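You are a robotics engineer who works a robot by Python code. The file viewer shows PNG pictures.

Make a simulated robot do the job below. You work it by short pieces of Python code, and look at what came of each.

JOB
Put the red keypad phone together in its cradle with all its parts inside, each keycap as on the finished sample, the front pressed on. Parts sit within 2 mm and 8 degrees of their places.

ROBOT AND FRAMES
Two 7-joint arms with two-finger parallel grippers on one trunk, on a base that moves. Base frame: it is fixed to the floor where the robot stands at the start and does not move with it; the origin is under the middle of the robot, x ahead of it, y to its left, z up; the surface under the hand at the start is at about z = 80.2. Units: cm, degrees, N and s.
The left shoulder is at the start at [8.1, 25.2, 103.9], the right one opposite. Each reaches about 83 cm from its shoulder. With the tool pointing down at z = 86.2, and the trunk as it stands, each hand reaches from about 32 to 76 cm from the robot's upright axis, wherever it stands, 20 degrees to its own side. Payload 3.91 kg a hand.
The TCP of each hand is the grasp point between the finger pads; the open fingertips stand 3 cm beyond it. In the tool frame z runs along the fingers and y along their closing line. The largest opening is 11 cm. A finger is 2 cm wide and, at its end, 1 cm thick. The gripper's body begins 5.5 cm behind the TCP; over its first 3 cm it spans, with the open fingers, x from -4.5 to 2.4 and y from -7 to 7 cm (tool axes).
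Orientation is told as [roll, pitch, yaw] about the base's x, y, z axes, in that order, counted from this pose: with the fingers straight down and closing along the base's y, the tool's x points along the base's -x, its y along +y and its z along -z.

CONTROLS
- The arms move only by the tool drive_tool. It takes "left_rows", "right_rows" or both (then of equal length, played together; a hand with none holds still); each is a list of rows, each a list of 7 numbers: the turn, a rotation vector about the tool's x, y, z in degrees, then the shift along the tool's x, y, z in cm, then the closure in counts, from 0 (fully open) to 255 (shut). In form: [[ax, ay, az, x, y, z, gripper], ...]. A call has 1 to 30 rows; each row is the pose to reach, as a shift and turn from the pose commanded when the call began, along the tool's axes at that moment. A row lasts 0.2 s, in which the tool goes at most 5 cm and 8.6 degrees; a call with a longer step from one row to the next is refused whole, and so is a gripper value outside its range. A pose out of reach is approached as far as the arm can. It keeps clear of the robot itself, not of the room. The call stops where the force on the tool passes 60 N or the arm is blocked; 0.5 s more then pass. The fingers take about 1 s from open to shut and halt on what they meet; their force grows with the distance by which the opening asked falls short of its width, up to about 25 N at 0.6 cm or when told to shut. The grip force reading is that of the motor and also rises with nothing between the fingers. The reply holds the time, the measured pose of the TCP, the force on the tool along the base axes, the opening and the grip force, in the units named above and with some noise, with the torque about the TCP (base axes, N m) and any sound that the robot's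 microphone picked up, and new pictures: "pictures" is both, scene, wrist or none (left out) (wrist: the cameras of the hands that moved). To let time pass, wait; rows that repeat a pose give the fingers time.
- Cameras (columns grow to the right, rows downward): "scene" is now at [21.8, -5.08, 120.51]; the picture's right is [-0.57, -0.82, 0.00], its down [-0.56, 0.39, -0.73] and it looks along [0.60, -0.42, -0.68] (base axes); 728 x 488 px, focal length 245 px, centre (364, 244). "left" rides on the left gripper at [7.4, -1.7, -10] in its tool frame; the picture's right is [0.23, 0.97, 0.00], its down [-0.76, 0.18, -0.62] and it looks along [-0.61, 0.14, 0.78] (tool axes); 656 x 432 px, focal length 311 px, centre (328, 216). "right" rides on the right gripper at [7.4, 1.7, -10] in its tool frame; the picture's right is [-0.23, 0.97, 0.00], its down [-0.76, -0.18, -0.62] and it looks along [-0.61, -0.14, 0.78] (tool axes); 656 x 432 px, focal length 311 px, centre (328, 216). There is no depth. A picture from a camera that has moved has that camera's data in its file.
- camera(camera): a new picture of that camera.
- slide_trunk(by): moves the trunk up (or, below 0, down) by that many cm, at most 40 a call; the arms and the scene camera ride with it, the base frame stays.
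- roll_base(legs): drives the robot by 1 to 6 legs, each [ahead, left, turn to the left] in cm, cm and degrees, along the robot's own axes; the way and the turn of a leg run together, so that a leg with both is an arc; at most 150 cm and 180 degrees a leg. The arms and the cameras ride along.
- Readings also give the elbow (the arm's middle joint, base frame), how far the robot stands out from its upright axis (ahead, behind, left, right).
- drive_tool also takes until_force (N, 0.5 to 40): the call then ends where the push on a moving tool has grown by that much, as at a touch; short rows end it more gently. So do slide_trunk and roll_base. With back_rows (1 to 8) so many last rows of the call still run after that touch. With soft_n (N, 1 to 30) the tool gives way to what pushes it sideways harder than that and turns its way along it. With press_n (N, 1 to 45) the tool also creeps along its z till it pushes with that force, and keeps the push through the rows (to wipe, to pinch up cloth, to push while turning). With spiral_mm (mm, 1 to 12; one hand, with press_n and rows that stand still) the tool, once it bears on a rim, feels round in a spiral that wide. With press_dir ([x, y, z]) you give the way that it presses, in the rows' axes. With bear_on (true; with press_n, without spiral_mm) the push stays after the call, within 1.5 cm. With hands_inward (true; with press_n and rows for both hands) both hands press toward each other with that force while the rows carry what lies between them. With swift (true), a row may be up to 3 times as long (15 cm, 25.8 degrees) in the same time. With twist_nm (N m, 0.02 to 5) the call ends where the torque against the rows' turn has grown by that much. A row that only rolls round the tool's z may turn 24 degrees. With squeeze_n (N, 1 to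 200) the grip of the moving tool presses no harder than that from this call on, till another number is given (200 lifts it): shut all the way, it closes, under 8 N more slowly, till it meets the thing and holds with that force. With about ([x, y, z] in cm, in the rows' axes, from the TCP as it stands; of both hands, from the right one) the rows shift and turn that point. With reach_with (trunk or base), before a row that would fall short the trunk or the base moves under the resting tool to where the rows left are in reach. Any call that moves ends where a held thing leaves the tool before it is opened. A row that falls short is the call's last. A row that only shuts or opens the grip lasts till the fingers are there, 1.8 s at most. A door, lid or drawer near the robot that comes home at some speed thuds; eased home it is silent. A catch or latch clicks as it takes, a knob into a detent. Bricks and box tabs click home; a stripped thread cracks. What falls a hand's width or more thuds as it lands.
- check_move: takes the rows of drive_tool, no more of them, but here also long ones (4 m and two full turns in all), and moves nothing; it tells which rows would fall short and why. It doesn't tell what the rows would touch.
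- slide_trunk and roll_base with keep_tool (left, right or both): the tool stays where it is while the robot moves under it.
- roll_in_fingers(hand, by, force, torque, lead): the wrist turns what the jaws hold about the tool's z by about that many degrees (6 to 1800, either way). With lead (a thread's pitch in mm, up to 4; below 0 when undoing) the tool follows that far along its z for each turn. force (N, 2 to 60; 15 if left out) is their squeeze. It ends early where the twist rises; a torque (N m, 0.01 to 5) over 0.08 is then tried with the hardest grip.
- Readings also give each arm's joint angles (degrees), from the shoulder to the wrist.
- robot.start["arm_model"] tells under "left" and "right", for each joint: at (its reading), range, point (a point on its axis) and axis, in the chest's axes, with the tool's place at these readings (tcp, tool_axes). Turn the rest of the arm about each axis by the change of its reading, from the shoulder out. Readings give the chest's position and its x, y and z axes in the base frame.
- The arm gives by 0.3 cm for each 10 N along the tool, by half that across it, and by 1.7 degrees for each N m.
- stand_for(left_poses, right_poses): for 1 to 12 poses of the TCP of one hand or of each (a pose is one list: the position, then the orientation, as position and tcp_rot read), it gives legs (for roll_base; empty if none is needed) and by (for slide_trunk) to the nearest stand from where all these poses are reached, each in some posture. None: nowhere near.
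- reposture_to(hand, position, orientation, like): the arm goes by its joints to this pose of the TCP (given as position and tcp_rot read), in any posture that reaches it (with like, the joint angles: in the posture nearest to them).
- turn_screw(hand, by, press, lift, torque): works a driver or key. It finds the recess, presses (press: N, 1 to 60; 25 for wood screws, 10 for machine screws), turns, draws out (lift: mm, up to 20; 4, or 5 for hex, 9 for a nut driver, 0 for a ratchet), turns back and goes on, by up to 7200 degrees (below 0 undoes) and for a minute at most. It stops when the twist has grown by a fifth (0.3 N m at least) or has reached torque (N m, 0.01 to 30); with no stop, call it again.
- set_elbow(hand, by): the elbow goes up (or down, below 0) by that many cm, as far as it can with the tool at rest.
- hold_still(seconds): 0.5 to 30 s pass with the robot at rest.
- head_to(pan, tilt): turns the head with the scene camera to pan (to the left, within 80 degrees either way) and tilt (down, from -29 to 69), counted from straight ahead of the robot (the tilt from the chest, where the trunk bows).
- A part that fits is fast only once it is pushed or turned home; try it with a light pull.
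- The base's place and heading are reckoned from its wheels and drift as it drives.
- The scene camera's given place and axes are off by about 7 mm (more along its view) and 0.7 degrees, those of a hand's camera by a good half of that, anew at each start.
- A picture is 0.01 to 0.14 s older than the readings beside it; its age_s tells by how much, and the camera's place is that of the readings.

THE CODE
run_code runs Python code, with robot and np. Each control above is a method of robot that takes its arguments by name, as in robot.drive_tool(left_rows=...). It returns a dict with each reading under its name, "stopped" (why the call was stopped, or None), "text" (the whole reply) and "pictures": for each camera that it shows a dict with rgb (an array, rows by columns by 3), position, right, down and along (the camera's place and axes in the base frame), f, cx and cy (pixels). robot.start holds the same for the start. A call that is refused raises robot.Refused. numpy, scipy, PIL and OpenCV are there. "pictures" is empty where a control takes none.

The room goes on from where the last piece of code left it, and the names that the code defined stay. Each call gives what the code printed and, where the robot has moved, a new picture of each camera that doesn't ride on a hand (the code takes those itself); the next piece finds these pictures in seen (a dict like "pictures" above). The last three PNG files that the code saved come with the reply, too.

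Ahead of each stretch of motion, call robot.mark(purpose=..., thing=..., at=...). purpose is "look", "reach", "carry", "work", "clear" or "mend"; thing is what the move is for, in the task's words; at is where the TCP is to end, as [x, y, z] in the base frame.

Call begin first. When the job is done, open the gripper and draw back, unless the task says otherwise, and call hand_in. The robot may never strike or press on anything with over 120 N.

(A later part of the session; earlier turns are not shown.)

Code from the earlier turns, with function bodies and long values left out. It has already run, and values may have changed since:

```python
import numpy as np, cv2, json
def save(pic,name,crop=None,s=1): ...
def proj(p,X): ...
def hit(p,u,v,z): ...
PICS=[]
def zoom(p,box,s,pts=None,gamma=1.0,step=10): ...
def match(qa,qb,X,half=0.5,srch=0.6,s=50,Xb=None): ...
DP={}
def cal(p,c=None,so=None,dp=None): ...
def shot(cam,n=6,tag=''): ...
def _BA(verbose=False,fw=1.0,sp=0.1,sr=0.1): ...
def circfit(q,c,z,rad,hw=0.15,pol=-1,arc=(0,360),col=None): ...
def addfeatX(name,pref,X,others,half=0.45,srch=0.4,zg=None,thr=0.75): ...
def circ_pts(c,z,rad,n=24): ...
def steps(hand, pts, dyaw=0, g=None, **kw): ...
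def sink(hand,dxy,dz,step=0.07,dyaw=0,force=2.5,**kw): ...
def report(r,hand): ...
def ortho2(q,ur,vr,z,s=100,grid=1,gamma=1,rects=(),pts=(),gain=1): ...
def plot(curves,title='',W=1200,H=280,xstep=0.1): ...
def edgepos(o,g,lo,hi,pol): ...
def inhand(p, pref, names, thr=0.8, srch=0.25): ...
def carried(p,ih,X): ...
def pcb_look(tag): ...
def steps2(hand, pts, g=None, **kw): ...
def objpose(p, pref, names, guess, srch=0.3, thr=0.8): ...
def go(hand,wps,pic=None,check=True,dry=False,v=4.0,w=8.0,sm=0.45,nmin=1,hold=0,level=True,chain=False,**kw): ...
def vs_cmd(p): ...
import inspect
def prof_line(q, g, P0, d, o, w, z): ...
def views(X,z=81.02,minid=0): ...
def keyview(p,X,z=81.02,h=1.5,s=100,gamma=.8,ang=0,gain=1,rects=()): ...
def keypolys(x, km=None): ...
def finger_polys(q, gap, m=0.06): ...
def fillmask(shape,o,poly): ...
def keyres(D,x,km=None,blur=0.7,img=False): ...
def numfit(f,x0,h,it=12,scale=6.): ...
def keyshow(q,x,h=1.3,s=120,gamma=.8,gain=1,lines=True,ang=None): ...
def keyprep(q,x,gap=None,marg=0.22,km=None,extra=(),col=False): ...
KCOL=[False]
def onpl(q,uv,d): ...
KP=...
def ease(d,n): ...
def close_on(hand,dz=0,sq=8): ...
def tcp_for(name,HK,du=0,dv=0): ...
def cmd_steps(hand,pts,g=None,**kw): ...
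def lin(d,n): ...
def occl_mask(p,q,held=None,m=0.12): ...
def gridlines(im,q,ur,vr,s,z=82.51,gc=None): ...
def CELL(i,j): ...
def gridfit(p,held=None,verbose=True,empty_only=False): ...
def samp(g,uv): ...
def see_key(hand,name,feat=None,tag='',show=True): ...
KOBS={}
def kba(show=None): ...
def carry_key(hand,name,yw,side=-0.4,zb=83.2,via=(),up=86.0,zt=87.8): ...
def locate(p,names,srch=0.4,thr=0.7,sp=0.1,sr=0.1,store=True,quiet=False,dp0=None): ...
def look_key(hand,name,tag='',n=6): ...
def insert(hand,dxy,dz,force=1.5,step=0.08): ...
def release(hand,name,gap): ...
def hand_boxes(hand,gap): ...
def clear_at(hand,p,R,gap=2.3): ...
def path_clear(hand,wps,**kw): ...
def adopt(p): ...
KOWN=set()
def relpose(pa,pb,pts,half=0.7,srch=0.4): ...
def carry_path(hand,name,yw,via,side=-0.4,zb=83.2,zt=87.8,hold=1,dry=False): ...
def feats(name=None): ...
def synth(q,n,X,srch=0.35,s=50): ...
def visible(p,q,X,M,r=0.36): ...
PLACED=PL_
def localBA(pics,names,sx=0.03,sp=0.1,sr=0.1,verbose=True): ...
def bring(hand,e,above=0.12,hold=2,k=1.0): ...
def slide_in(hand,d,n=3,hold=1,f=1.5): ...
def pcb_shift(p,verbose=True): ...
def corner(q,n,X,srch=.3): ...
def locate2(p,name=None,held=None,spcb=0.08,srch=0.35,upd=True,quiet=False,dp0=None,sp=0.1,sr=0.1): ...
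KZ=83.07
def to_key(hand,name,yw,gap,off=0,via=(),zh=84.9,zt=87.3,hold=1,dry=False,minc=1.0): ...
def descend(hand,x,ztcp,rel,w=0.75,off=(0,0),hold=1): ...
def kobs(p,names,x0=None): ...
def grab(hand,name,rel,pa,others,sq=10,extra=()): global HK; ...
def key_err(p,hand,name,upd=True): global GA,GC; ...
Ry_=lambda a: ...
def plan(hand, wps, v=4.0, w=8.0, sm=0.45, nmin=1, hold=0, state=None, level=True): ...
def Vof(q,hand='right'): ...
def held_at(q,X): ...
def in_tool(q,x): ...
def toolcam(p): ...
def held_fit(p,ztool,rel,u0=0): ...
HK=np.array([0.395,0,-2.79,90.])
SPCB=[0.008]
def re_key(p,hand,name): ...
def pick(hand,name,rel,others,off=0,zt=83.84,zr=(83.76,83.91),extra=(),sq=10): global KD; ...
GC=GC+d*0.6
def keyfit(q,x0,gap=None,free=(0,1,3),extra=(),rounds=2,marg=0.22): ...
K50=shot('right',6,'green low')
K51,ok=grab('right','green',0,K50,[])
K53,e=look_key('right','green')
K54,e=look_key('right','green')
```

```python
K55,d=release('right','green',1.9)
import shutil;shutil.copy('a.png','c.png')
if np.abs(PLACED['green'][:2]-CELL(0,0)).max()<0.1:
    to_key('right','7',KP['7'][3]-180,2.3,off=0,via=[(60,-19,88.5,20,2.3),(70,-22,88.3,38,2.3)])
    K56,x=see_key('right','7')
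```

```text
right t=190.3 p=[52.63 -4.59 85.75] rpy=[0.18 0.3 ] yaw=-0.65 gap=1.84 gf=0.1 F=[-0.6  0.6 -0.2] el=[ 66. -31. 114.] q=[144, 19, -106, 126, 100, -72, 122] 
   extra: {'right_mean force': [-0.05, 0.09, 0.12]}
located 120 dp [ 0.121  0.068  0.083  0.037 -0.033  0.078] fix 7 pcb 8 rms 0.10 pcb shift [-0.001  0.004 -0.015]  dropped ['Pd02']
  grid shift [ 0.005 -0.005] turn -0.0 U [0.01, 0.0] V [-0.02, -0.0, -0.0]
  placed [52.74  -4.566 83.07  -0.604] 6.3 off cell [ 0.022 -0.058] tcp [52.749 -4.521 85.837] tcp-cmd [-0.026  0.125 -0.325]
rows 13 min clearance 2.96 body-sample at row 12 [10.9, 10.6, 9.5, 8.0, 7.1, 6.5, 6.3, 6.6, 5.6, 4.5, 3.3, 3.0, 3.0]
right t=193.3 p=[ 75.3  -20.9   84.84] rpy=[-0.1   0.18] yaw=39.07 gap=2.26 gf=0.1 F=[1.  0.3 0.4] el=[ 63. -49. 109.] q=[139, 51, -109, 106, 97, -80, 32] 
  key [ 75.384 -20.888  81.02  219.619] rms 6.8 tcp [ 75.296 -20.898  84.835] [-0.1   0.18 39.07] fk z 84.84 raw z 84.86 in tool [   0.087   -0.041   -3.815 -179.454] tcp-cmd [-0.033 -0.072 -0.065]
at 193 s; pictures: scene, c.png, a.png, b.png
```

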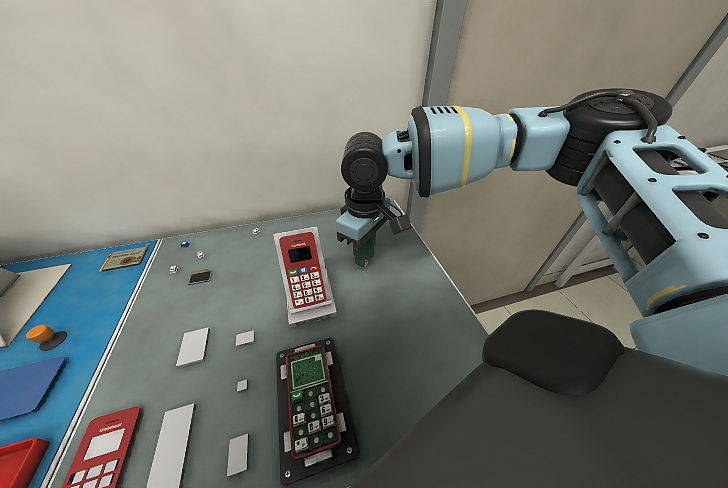

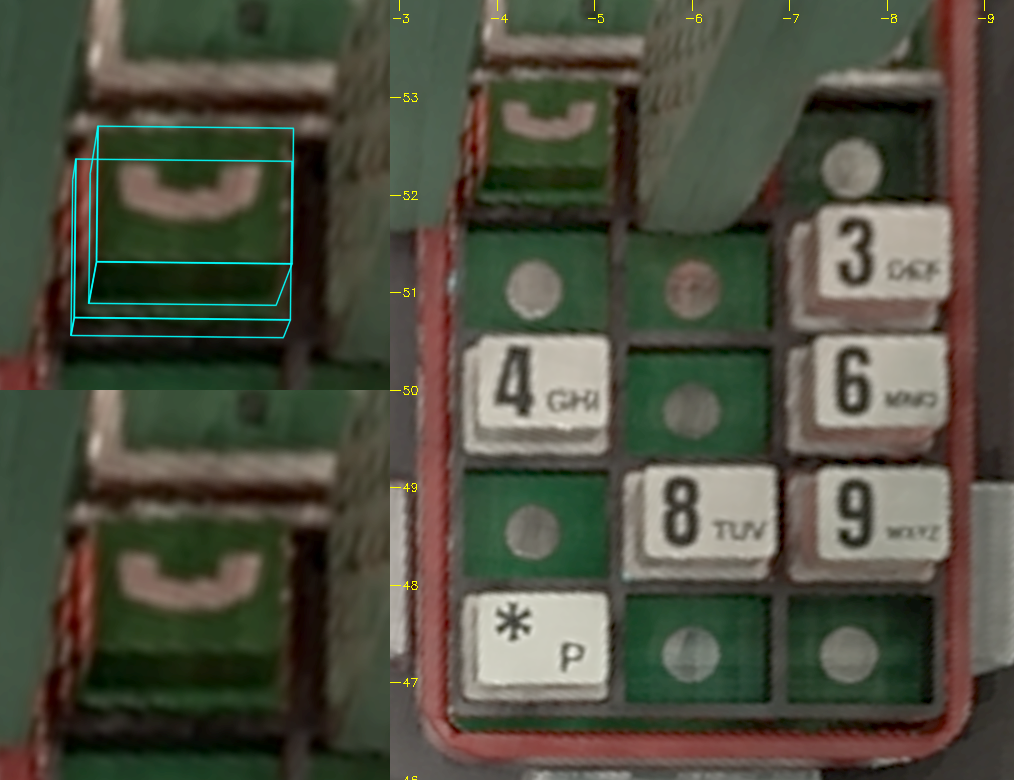

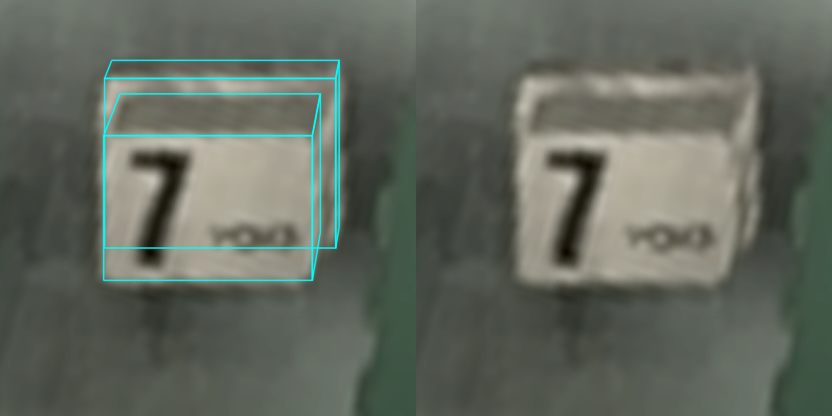

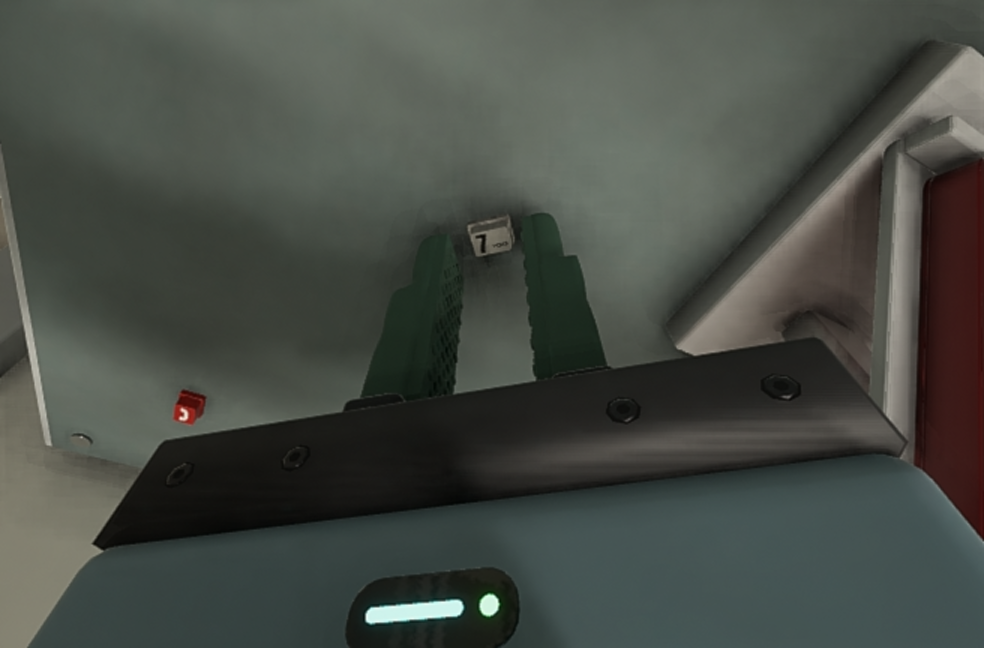

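```python
K57,ok=pick('right','7',180,['red'],off=0,zt=83.90,zr=(83.83,83.945),extra=[(64.72,-12.24,81.4)])
```

```text
121 [('7', [75.38, -20.89, 81.02, 219.62], 6.8), ('red', [90.17, -30.09, 81.02, 86.58], 5.6)]
  pic 121 tcp [ 75.263 -20.825  84.801] sd z 0.040
  tcp [ 75.263 -20.825  84.801] tcp-cmd [-0.066  0.    -0.099]
right t=194.4 p=[ 75.24 -20.87  84.04] rpy=[-0.18  0.11] yaw=39.12 gap=2.26 gf=0.1 F=[-0.9  0.4 -0.2] el=[ 63. -48. 109.] q=[139, 50, -111, 106, 97, -79, 32] 
   fk moved [-0.061  0.03  -0.791] [-0.01 -0.11  0.05] asked [ 0.052 -0.    -0.926  0.   ]
122 [('7', [75.37, -20.9, 81.02, 219.51], 6.6), ('red', [90.33, -30.18, 81.02, 86.99], 11.4)]
  pic 121 tcp [ 75.253 -20.832  84.82 ] sd z 0.038
  pic 122 tcp [ 75.266 -20.769  83.918] sd z 0.043
  tcp [ 75.266 -20.769  83.918] tcp-cmd [-0.116  0.057 -0.056]
  in tool [   0.02    -0.082   -2.898 -179.499] fk z 84.04 raw 83.97
right t=195.8 p=[ 75.23 -20.95  84.01] rpy=[-0.13  0.06] yaw=39.66 gap=1.29 gf=8.7 F=[-1.3  0.1  0.8] el=[ 63. -49. 109.] q=[139, 50, -111, 106, 97, -79, 32] 
   extra: {'right_mean force': [-0.02, -0.03, -0.07]}
   fk moved [-0.001 -0.084 -0.031]
[ 90.1 -30.   81. ] 0.97 [ 64.7 -12.2  81.4] 1.0 
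  moved [-0.019 -0.075 -0.006] res [[0.01, 0.02], [-0.0, -0.01]]
  expected [  0.078  -0.034  -2.892 179.924]
  held [  0.132   0.     -2.892 180.   ] 5.1
  grip ok [  0.11    0.     -2.892 180.   ]
at 196 s; pictures: scene, a.png
```

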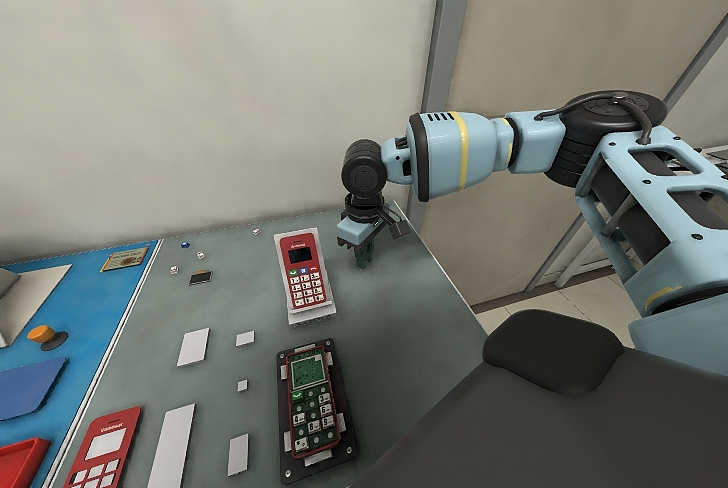

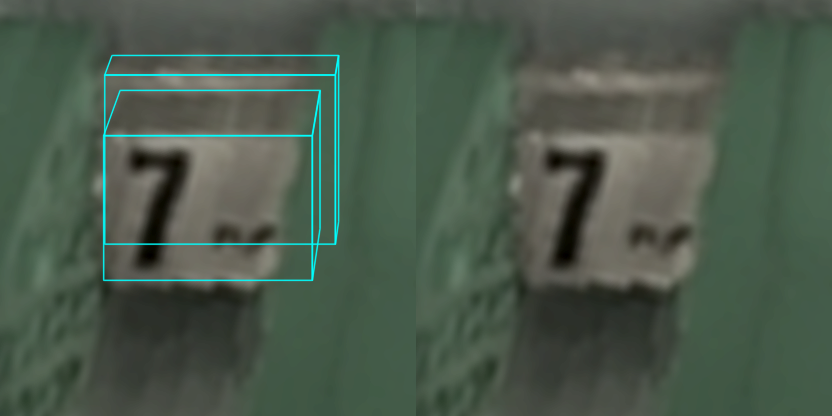

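```python
K57l=PICS[122];KOBS.pop((122,'red'));KD=kba([121]);qa=adopt(K56)
pts=[hit(qa,*KOBS[(121,'red')][0],81.02),hit(qa,*KOBS[(121,'7')][0],81.02),(64.72,-12.24,81.4),(76.1,-12.33,81.4),hit(qa,633,80,83.6)]
d=relpose(K56,K57l,pts,half=0.6);DP[122]=d;print(cal(K57l)['tp'])
qa=cal(K57l);d=relpose(K57l,K57,[pts[0],pts[2],pts[3]]);DP[K57['id']]=d;q=cal(K57)
pre=in_tool(q,np.r_[hit(qa,*KOBS[(122,'7')][0],81.02),KP['7'][3]]);print(pre)
t,hk=held_fit(K57,pre[2],180,pre[0])
Y,c=match(toolcam(K57l),toolcam(K57),np.array([in_tool(qa,KP['7'])[0],in_tool(qa,KP['7'])[1]-0.3,pre[2]]),0.36,0.25);print(Y-in_tool(qa,KP['7'])[:3],c)
```

```text
pic 121 tcp [ 75.263 -20.828  84.801] sd z 0.040
  tcp [ 75.263 -20.828  84.801] tcp-cmd [-0.118 -0.002  0.827]
[ 90.1 -30.   81. ] 0.97 [ 75.3 -20.8  81. ] 0.97 [ 64.7 -12.2  81.4] 0 [ 76.1 -12.3  81.4] 0 [ 66.2 -12.9  83.6] 0 
  moved [ 0.021  0.071 -0.925] res [[-0.0, -0.06], [0.0, 0.04]]
[ 75.28371639 -20.75683265  83.8759945 ]
[ 90.1 -30.   81. ] 0.97 [ 64.7 -12.2  81.4] 1.0 [ 76.1 -12.3  81.4] 0.99 
  moved [ 0.057 -0.157  0.037] res [[0.12, -0.05], [0.02, -0.11], [-0.15, 0.36]]
[  0.04063227   0.06483874  -2.89377035 179.78985318]
  held [  0.133   0.     -2.894 180.   ] 5.0
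[ 0.11692838 -0.22191007 -0.0376019 ] 0.952433705329895
at 196 s; pictures: none, as the robot has not moved
```

```python
HK=np.array([0.078,0,-2.80,180.])
carry_path('right','7',180,[(73.3,-21.5,87.3,48,None),(62,-20,88.4,105,None)],side=-0.35,zb=83.3)
K58,e=look_key('right','7');save(K58,'b.png',s=1.5)
if np.abs(e[:2]-[0,0.3]).max()<0.25:
    cmd_steps('right',[(e[0],e[1],-0.15,0),(e[0],e[1],e[2]+0.14,0),(e[0],e[1],e[2]+0.14,0),(e[0],e[1],e[2]+0.14,0)])
    K59,e=look_key('right','7')
```

```text
rows 22 min clearance 2.97 body-sample at row 0 [3.0, 3.5, 4.3, 5.1, 5.6, 6.1, 6.2, 6.7, 7.2, 7.0, 6.1, 5.6, 5.8, 6.2, 7.3, 8.7, 10.2, 11.5, 12.3, 12.9, 13.0, 13.0]
right t=200.6 p=[48.88 -4.88 86.88] rpy=[-0.21  0.04] yaw=179.16 gap=1.28 gf=8.6 F=[-0.1 -0.3  0. ] el=[ 66. -30. 111.] q=[138, 18, -97, 131, 98, -79, -49] 
located 124 dp [-0.075  0.121 -0.003 -0.02   0.051  0.019] fix 7 pcb 8 rms 0.13 pcb shift [ 0.002 -0.005 -0.024]  dropped []
  grid shift [ 0.005 -0.025] turn 0.3 U [0.01, -0.01, 0.01, 0.01] V [-0.05, -0.02, 0.01, -0.0, -0.04]
  tcp [48.808 -4.758 86.876] [ -0.18  -0.01 179.18] | to cell [ 0.021  0.246 -0.706] dyaw 0.60 | tcp-cmd [-0.024  0.063 -0.024] GC [50.064 -6.224] -0.22
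right t=201.5 p=[48.88 -4.64 86.38] rpy=[-0.17  0.01] yaw=179.09 gap=1.28 gf=8.1 F=[-0.3 -0.2  0.4] el=[ 66. -30. 111.] q=[137, 17, -97, 130, 98, -79, -49] 
   extra: {'right_mean force': [0.27, 0.01, -0.31]}
   fk moved [-0.005  0.241 -0.496] [-0.04  0.04 -0.07] asked [ 0.021  0.246 -0.566  0.   ]
located 125 dp [-0.026  0.152  0.01   0.009  0.024  0.015] fix 7 pcb 8 rms 0.15 pcb shift [ 0.001 -0.001 -0.024]  dropped []
  grid shift [-0.005  0.01 ] turn -0.0 U [-0.0, 0.0, -0.0, -0.0] V [-0.01, -0.03, 0.01, 0.03]
  tcp [48.853 -4.487 86.394] [ -0.18  -0.02 179.11] | to cell [-0.027 -0.015 -0.224] dyaw 0.67 | tcp-cmd [-0.001  0.088  0.06 ] GC [50.06  -6.215] -0.22
at 202 s; pictures: scene, b.png
```

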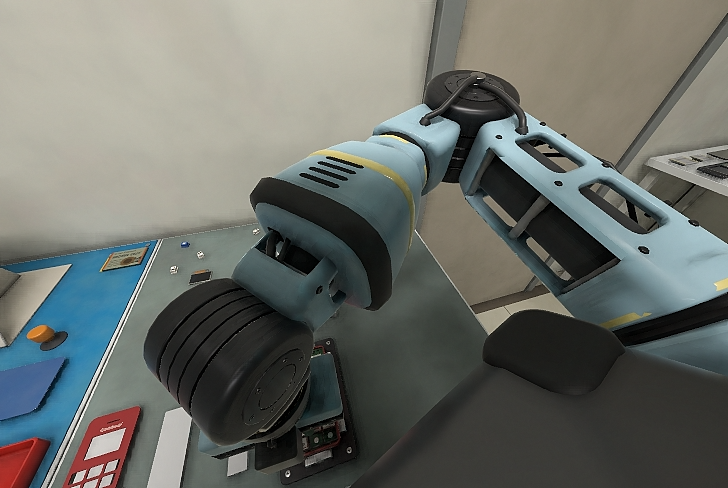

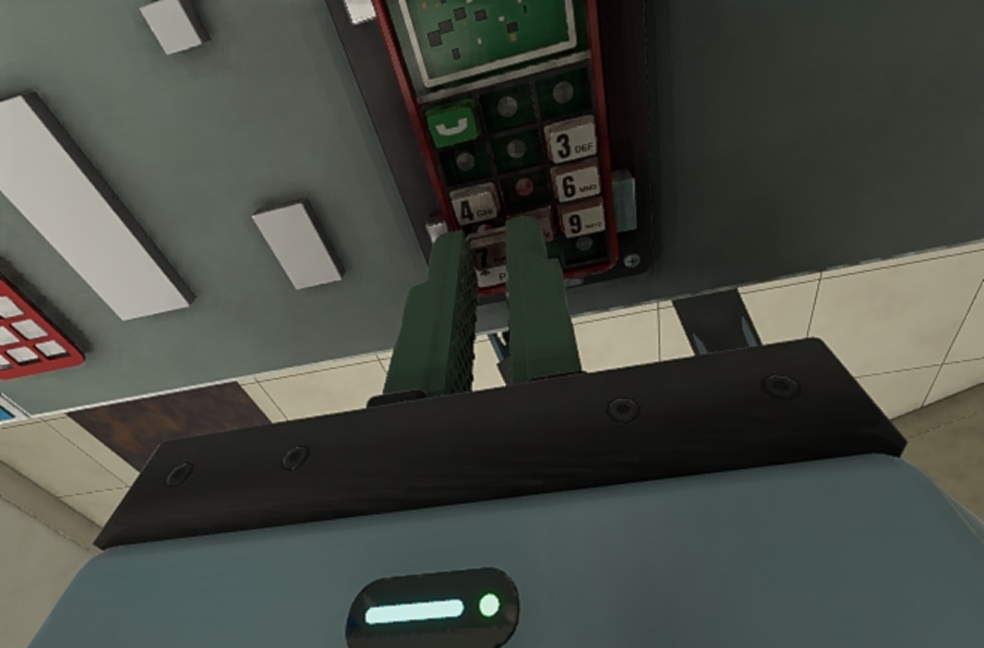

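```python
insert('right',(-0.02,-0.01),0.30,force=1.2,step=0.075)
K60,e=look_key('right','7')
t,hk=held_fit(K60,HK[2],180,HK[0])
save(np.hstack([zoom(K59,(290,110,370,210),8,gamma=.5),zoom(K60,(290,110,370,210),8,gamma=.5)]),'a.png')
```

```text
right t=202.6 p=[48.77 -4.62 86.09] rpy=[-0.19 -0.02] yaw=179.11 gap=1.28 gf=8.1 F=[ 0.1 -0.5  0.6] el=[ 66. -30. 111.] q=[137, 17, -98, 131, 97, -79, -49] 
   fk moved [-0.108  0.021 -0.292] [0.02 0.03 0.02] asked [-0.02 -0.01 -0.3   0.  ]
located 126 dp [-0.016  0.142  0.05  -0.017 -0.013 -0.032] fix 7 pcb 7 rms 0.14 pcb shift [ 0.001 -0.003  0.004]  dropped []
  grid shift [-0.055  0.015] turn 0.1 U [-0.05, -0.06, -0.05, -0.05] V [0.0, 0.01, 0.03, 0.06]
  tcp [48.754 -4.475 86.142] [ -0.17  -0.01 179.08] | to cell [ 0.019 -0.015  0.028] dyaw 0.78 | tcp-cmd [-0.079  0.11   0.108] GC [50.01  -6.201] -0.14
  held [ -0.005   0.     -2.8   180.   ] 5.3
at 203 s; pictures: scene, a.png
```

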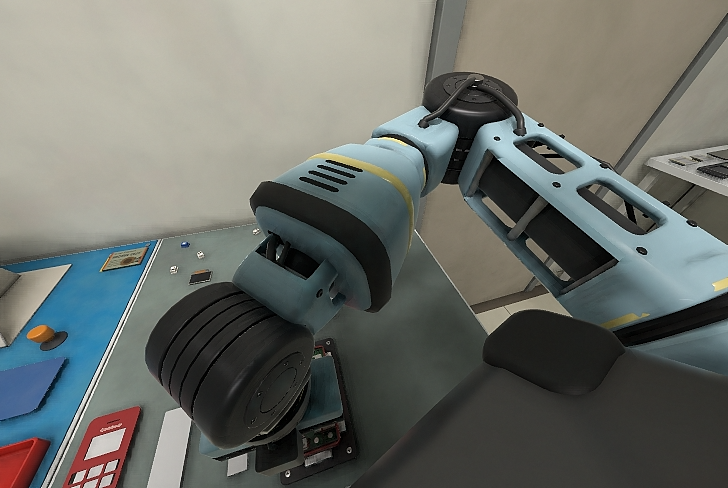

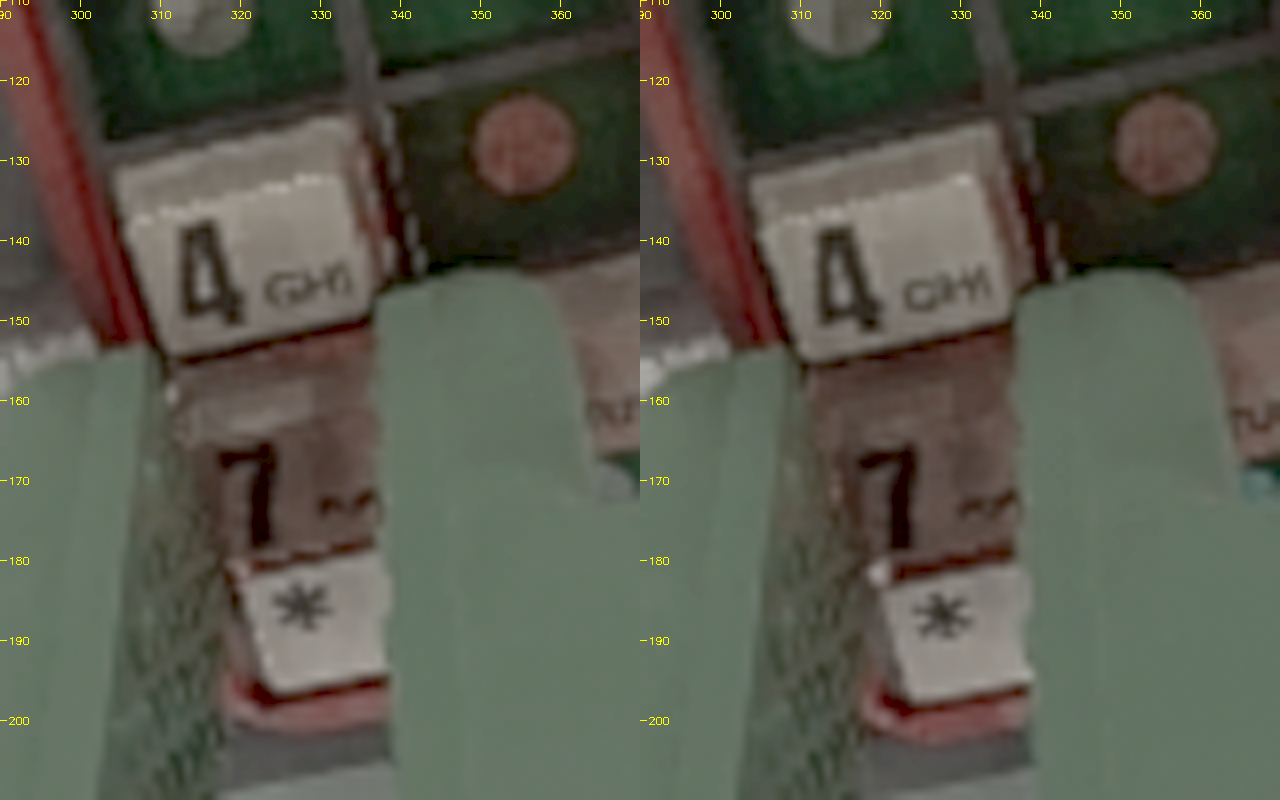

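```python
slide_in('right',(0.04,0.0),2,1,f=1.0)
K61,e=look_key('right','7')
def slip(pa,pb,half=0.33):
    Y,c=match(toolcam(pa),toolcam(pb),np.array([HK[0],SLY,HK[2]]),half,0.2);print('  slip in fingers',None if Y is None else (Y-[HK[0],SLY,HK[2]]).round(3),round(c,2))
SLY=-0.25
slip(K58,K59);slip(K59,K60);slip(K60,K61)
save(np.hstack([zoom(K60,(290,110,370,210),8,gamma=.5),zoom(K61,(290,110,370,210),8,gamma=.5)]),'a.png')
```

```text
right t=203.4 p=[48.84 -4.59 86.11] rpy=[-0.23 -0.02] yaw=179.12 gap=1.28 gf=8.8 F=[-0.1  0.6  1.6] el=[ 66. -30. 110.] q=[137, 17, -98, 130, 97, -79, -49] 
   fk moved [0.072 0.023 0.02 ] [ 0.05 -0.01  0.01] asked [0.04 0.   0.   0.  ]
located 127 dp [-0.03   0.104 -0.005 -0.031  0.028  0.001] fix 7 pcb 8 rms 0.15 pcb shift [ 0.003 -0.002 -0.011]  dropped []
  grid shift [0.025 0.   ] turn 0.1 U [0.03, 0.03, 0.03, 0.03] V [-0.01, -0.01, 0.02, 0.03]
  tcp [48.812 -4.49  86.107] [ -0.2   -0.04 179.12] | to cell [-0.016 -0.004  0.063] dyaw 0.82 | tcp-cmd [-0.062  0.095  0.073] GC [50.033 -6.201] -0.06
  slip in fingers [ 0.002 -0.     0.   ] 1.0
  slip in fingers [ 0.01  -0.005  0.   ] 0.96
  slip in fingers [0.002 0.    0.   ] 1.0
at 203 s; pictures: scene, a.png
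```

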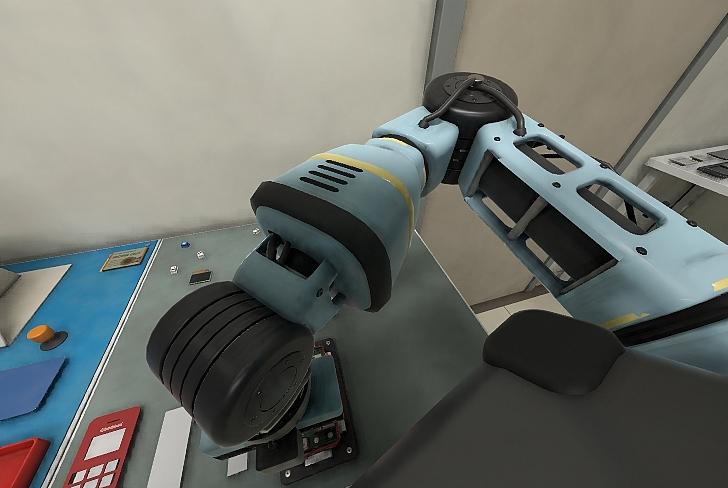

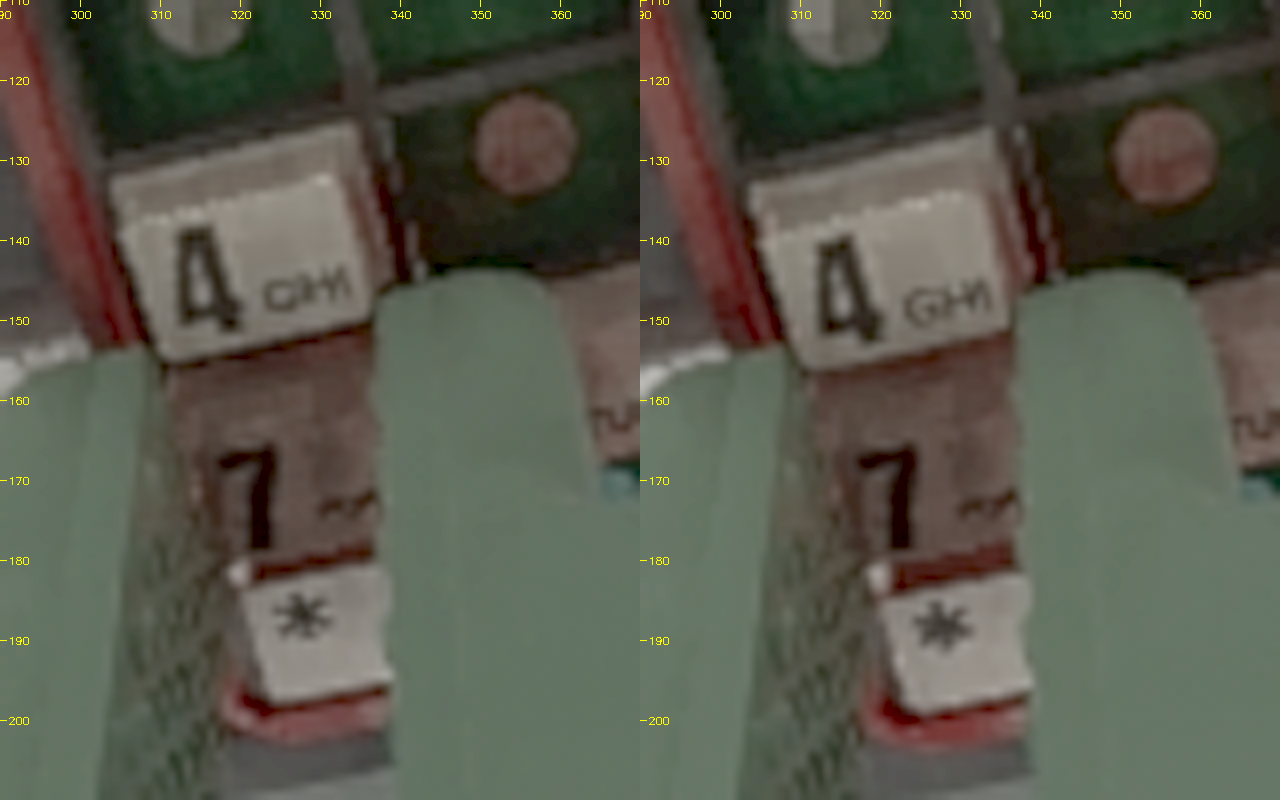

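```python
SPCB[0]=0.06
K62,d=release('right','7',1.75,lift=0.07)
```

```text
right t=204.1 p=[48.86 -4.64 86.11] rpy=[-0.09 -0.03] yaw=179.10 gap=1.74 gf=0.0 F=[-0.4  0.9  0.2] el=[ 66. -29. 110.] q=[137, 17, -98, 130, 97, -79, -49] 
   fk moved [ 0.016 -0.05  -0.004] -0.02 asked [0.   0.   0.07 1.75] 0
located 128 dp [-0.015  0.149  0.001  0.023  0.03   0.027] fix 7 pcb 7 rms 0.14 pcb shift [ 0.019  0.005 -0.062]  dropped []
  grid shift [ 0.055 -0.02 ] turn -0.0 U [0.05, 0.06, 0.06, 0.06] V [-0.03, -0.02, -0.01, 0.01, -0.04]
  placed [48.679 -4.477 83.07   1.968] 9.1 off cell [-0.09   0.023] tcp [48.843 -4.495 86.109] tcp-cmd [-0.03   0.09   0.075]
at 204 s; pictures: scene, a.png
```

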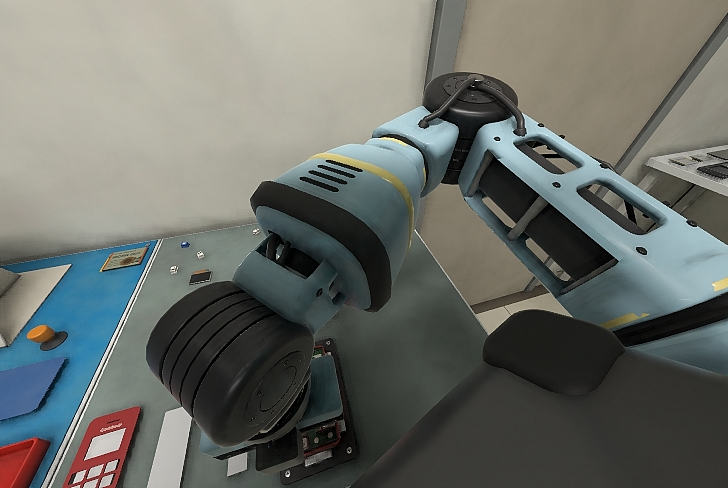

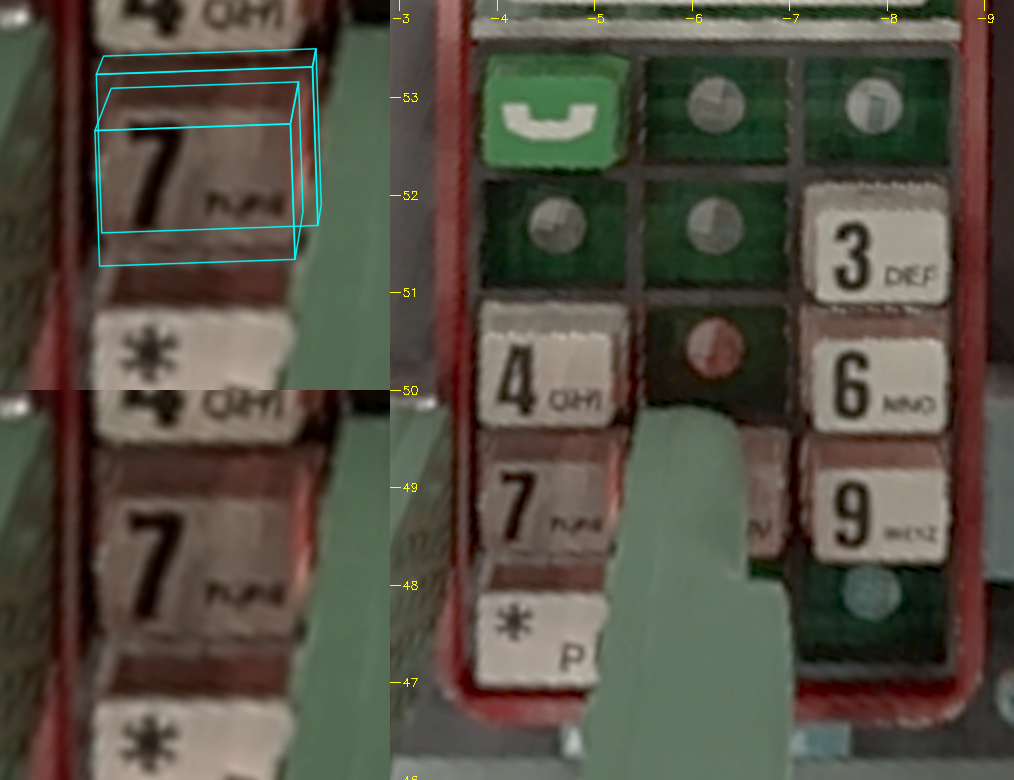

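```python
GC=GC+d*0.9;GA=-0.2;PLACED['7']=np.array([48.83,-4.49,KZ,0])
KP['red'][3]=89
to_key('right','red',89,2.3,off=-0.35,via=[(60,-19,88.6,150,2.3),(76,-27,88.6,105,2.3),(87,-29.4,88,89,2.3)])
K63,x=see_key('right','red')
```

```text
rows 19 min clearance 1.66 body-wall at row 18 [12.7, 12.5, 11.6, 9.9, 7.6, 6.2, 6.5, 7.0, 6.9, 7.2, 8.3, 9.3, 11.0, 10.2, 6.6, 3.8, 2.2, 1.8, 1.7]
right t=208.3 p=[ 90.17 -29.84  84.73] rpy=[0.17 0.06] yaw=88.60 gap=2.27 gf=0.0 F=[ 0.2 -0.3 -0.1] el=[ 64. -46. 106.] q=[131, 46, -104, 67, 98, -84, -51] 
  key [ 90.212 -30.159  81.02   88.197] rms 4.9 tcp [ 90.172 -29.84   84.727] [ 0.17  0.06 88.6 ] fk z 84.73 raw z 84.83 in tool [-0.314 -0.058 -3.707 -0.399] tcp-cmd [ 0.078 -0.209 -0.173]
at 208 s; pictures: scene, a.png, b.png
```

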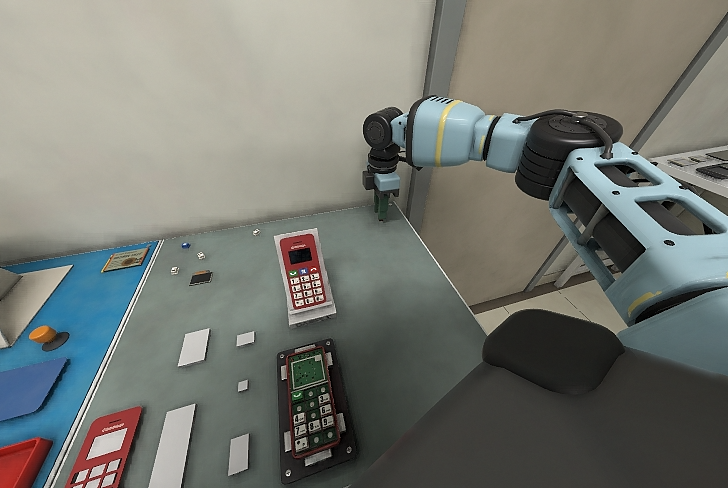

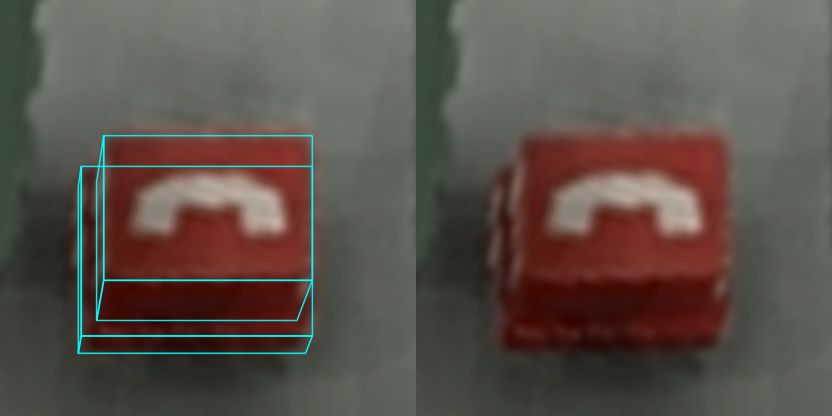

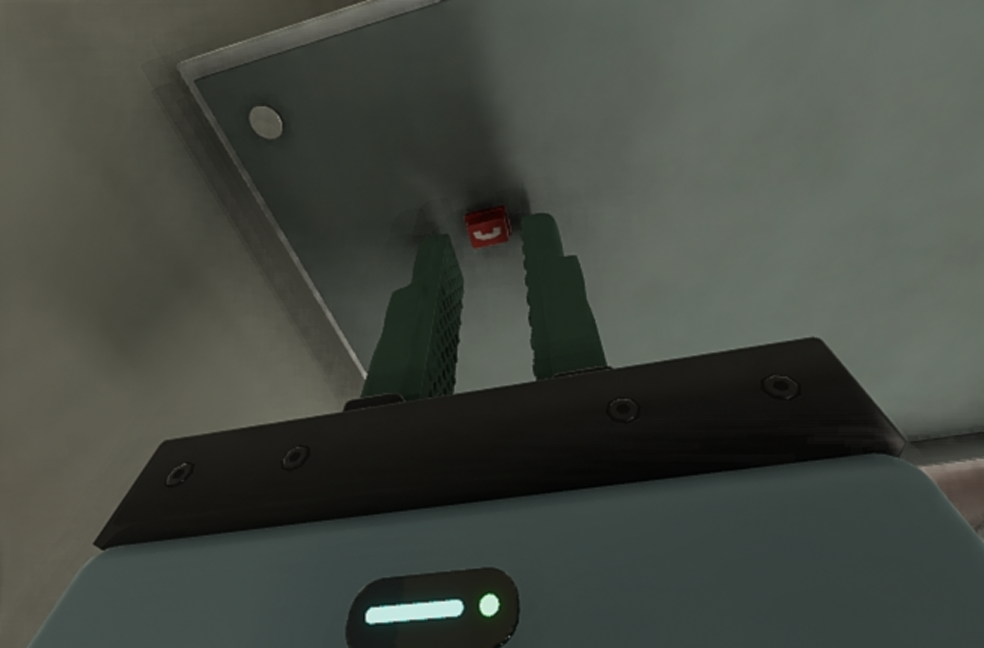

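```python
exec(inspect.getsource(grab).replace("HK[0]=0.6*HK[0]+0.4*pre[0]","dl=np.clip(hk[0]-pre[0],0,0.07)*0.7;HK[0]-=dl;HK[2]+=dl/0.58"))
KP['red'][3]=88.4
K64,ok=pick('right','red',0,[],off=-0.35,zt=83.86,zr=(83.68,83.92),extra=[hit(cal(K63),177,82,80.3),hit(cal(K63),122,46,80.22)])
```

```text
129 [('red', [90.21, -30.16, 81.02, 88.17], 4.9)]
  pic 129 tcp [ 90.069 -29.683  84.725] sd z 0.055
  tcp [ 90.069 -29.683  84.725] tcp-cmd [-0.025 -0.051 -0.174]
right t=209.1 p=[ 90.13 -29.75  83.93] rpy=[0.15 0.05] yaw=88.13 gap=2.27 gf=0.1 F=[ 0.   0.2 -0.2] el=[ 64. -46. 106.] q=[130, 46, -104, 67, 98, -84, -50] 
   fk moved [-0.044  0.087 -0.792] [ 0.   -0.02 -0.47] asked [ 0.042  0.021 -0.909 -0.6  ]
130 [('red', [90.14, -30.09, 81.02, 89.36], 4.8)]
  pic 129 tcp [ 90.075 -29.691  84.725] sd z 0.055
  pic 130 tcp [ 90.101 -29.676  83.949] sd z 0.054
  tcp [ 90.101 -29.676  83.949] tcp-cmd [-0.035 -0.065 -0.042]
  in tool [-0.329 -0.031 -2.929  0.274] fk z 83.93 raw 84.00
NOT closing
at 209 s; pictures: scene
```

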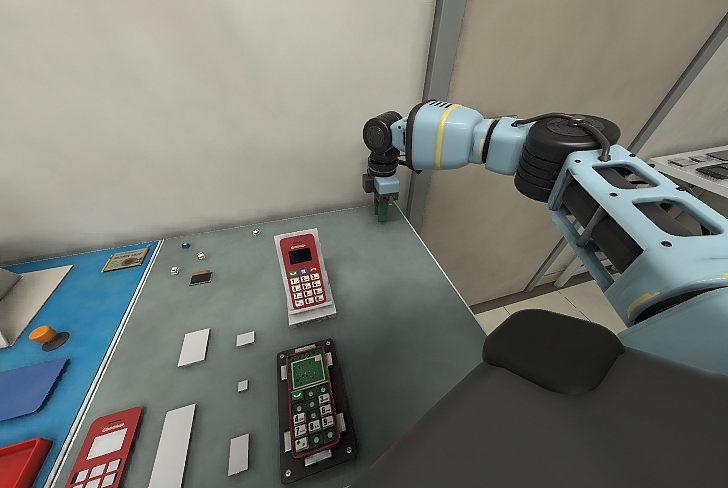

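```python
cmd_steps('right',[(0,0,-0.16,0)]*2)
K65=shot('right',6,'red low');qa=cal(K64)
pts=[hit(qa,*KOBS[(K64['id'],'red')][0],81.02),hit(qa,171,92,80.3),hit(qa,113,54,80.22)]
save(zoom(K64,(90,30,230,130),6),'b.png')
DP[K65['id']]=relpose(K64,K65,pts);KOWN.add(K65['id']);q=cal(K65);KCOL[0]=True
x,e=keyfit(q,KP['red'],gap=K65['gap']);KOBS[(K65['id'],'red')]=(proj(q,x[:3]),x[3]);print(q['tp'],in_tool(q,x))
K66,ok=grab('right','red',0,K65,[],extra=pts[1:])
```

```text
right t=209.6 p=[ 90.13 -29.78  83.85] rpy=[0.1 0.1] yaw=88.13 gap=2.27 gf=0.2 F=[ 0.3 -0.8 -0.5] el=[ 64. -46. 106.] q=[130, 46, -104, 67, 98, -84, -50] 
   fk moved [ 0.004 -0.023 -0.083] [-0.05 -0.05  0.01] asked [ 0.    0.   -0.16  0.  ]
[ 90.1 -30.   81. ] 0.99 [ 96.  -34.9  80.3] 0.99 [ 97.5 -36.9  80.2] 0.99 
  moved [ 0.004  0.006 -0.107] res [[0.01, -0.02], [-0.03, 0.02], [0.02, -0.01]]
[ 90.10529216 -29.66993609  83.84259637] [-0.32346423 -0.07706192 -2.82299717  0.51233261]
right t=210.6 p=[ 90.07 -29.78  83.79] rpy=[0.12 0.11] yaw=88.05 gap=1.26 gf=7.9 F=[ 0.8  0.4 -0.1] el=[ 64. -46. 106.] q=[130, 46, -104, 68, 98, -84, -50] 
   extra: {'right_mean force': [0.05, -0.04, -0.09]}
   fk moved [-0.062 -0.003 -0.06 ]
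[ 96.  -34.9  80.3] 0.99 [ 97.5 -36.9  80.2] 0.98 
  moved [-0.071  0.052 -0.03 ] res [[0.01, 0.02], [-0.01, -0.01]]
  expected [-0.373 -0.152 -2.793  0.339]
  held [-0.323  0.    -2.793  0.   ] 3.0
  grip ok [-0.358  0.    -2.733  0.   ]
at 211 s; pictures: scene, b.png, a.png
```

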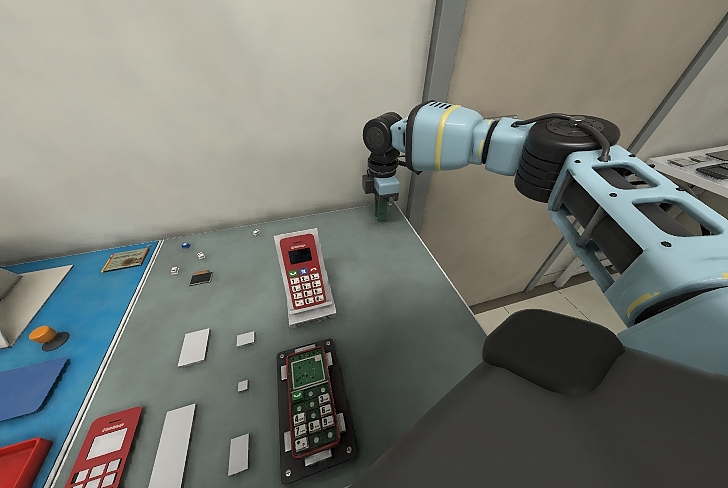

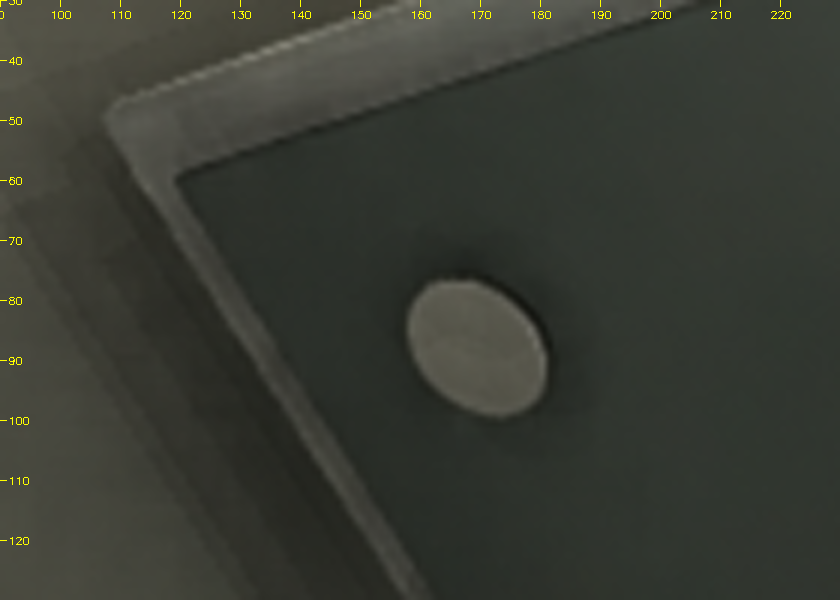

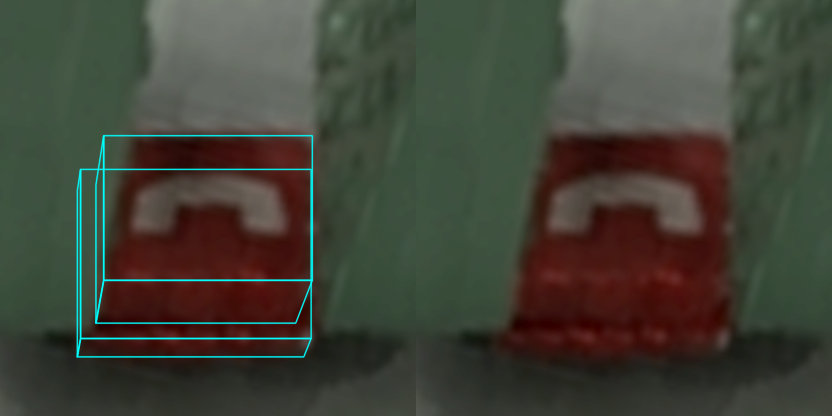

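```python
carry_path('right','red',0,[(87.5,-29,87.5,88,None),(62,-21,88.5,35,None)])
K67,e=look_key('right','red');save(K67,'b.png',s=1.5)
SPCB[0]=0.01
if np.abs(e[:2]-[0,0.3]).max()<0.25:
    bring('right',e,above=0.12)
    K68,e=look_key('right','red')
```

```text
rows 17 min clearance 1.64 body-wall at row 0 [1.6, 2.5, 4.8, 8.1, 10.1, 8.4, 7.7, 7.7, 8.0, 7.2, 6.9, 7.1, 7.9, 9.2, 10.3, 10.6, 10.7]
right t=214.4 p=[52.99 -8.27 86.77] rpy=[-0.18 -0.11] yaw=-0.26 gap=1.25 gf=8.5 F=[0.3 0.4 0.9] el=[ 65. -35. 114.] q=[144, 26, -104, 132, 100, -75, 120] 
located 133 dp [ 0.052  0.102 -0.062  0.004  0.084 -0.003] fix 8 pcb 5 rms 0.18 pcb shift [-0.01   0.005 -0.192]  dropped ['Pd01']
  grid shift [-0.02  0.02] turn -0.2 U [-0.02, -0.02, -0.02, -0.02] V [0.02, 0.01, 0.04, 0.03]
  tcp [53.037 -8.172 86.71 ] [-0.18 -0.03 -0.26] | to cell [ 0.013  0.244 -0.607] dyaw -0.10 | tcp-cmd [-0.037  0.178 -0.022] GC [50.064 -6.201] -0.36
right t=215.2 p=[53.   -7.95 86.26] rpy=[-0.09  0.01] yaw=-0.67 gap=1.25 gf=8.5 F=[-0.7 -0.1  0.7] el=[ 66. -35. 113.] q=[143, 26, -105, 131, 100, -74, 121] 
   extra: {'right_mean force': [-0.15, -0.07, 0.33]}
   fk moved [ 0.014  0.327 -0.514] [ 0.09  0.12 -0.41] asked [ 0.013  0.244 -0.487  0.   ]
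located 134 dp [ 0.143  0.115 -0.041  0.032  0.076  0.016] fix 7 pcb 5 rms 0.17 pcb shift [ 0.     0.003 -0.024]  dropped []
  grid shift [ 0.015 -0.01 ] turn -0.0 U [0.02, 0.02, 0.01, 0.01] V [-0.01, -0.02, -0.01, 0.0]
  tcp [53.142 -7.833 86.217] [-0.06  0.08 -0.65] | to cell [-0.072 -0.115 -0.115] dyaw 0.29 | tcp-cmd [ 0.055  0.274 -0.028] GC [50.078 -6.21 ] -0.36
at 215 s; pictures: scene, b.png
```

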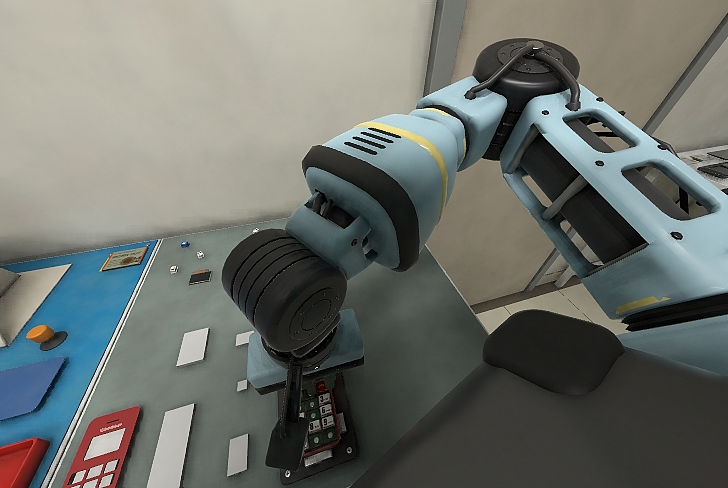

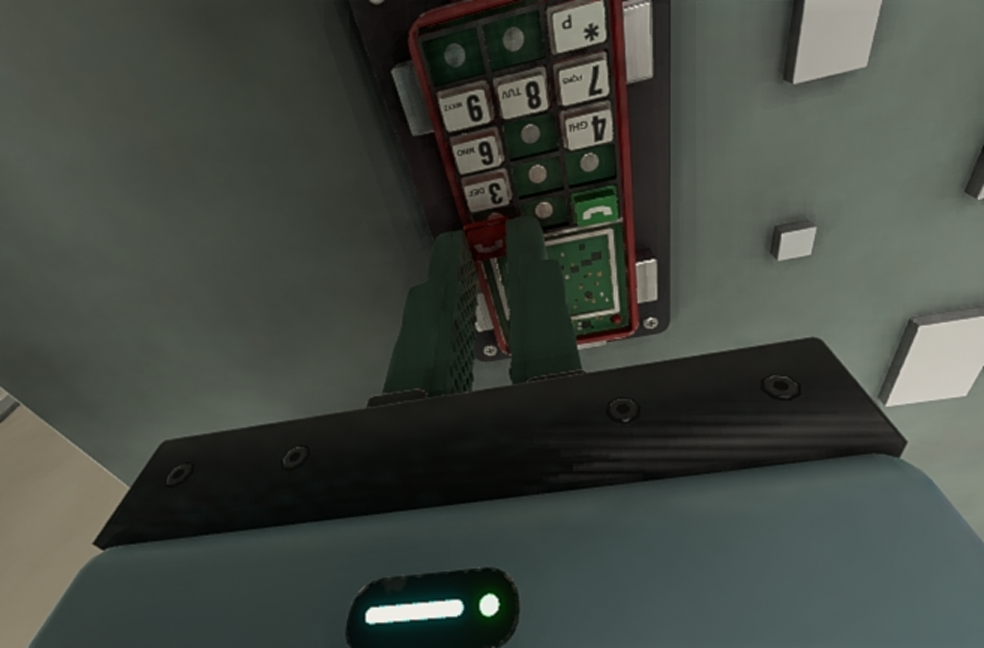

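```python
cmd_steps('right',[(-0.065,-0.10,0,0)]*4,press_n=1.5)
K69,e=look_key('right','red')
```

```text
right t=216.2 p=[52.91 -8.06 86.09] rpy=[-0.16 -0.02] yaw=-0.66 gap=1.25 gf=8.7 F=[-0.4  1.2  0.2] el=[ 66. -35. 113.] q=[143, 26, -105, 132, 99, -74, 121] 
   extra: {'right_mean force': [0.0, -0.27, -0.12]}
   fk moved [-0.093 -0.109 -0.168] [-0.07 -0.03  0.01] asked [-0.065 -0.1    0.     0.   ]
located 135 dp [ 0.128  0.125 -0.002  0.049  0.029  0.017] fix 7 pcb 5 rms 0.13 pcb shift [ 0.     0.003 -0.025]  dropped ['scr2']
  grid shift [ 0.015 -0.01 ] turn -0.1 U [0.02, 0.02, 0.02] V [-0.0, -0.01, 0.0, -0.0]
  tcp [53.034 -7.932 86.087] [-0.12  0.01 -0.64] | to cell [ 0.038 -0.025  0.015] dyaw 0.20 | tcp-cmd [ 0.013  0.275 -0.158] GC [50.087 -6.219] -0.44
at 216 s; pictures: scene
```

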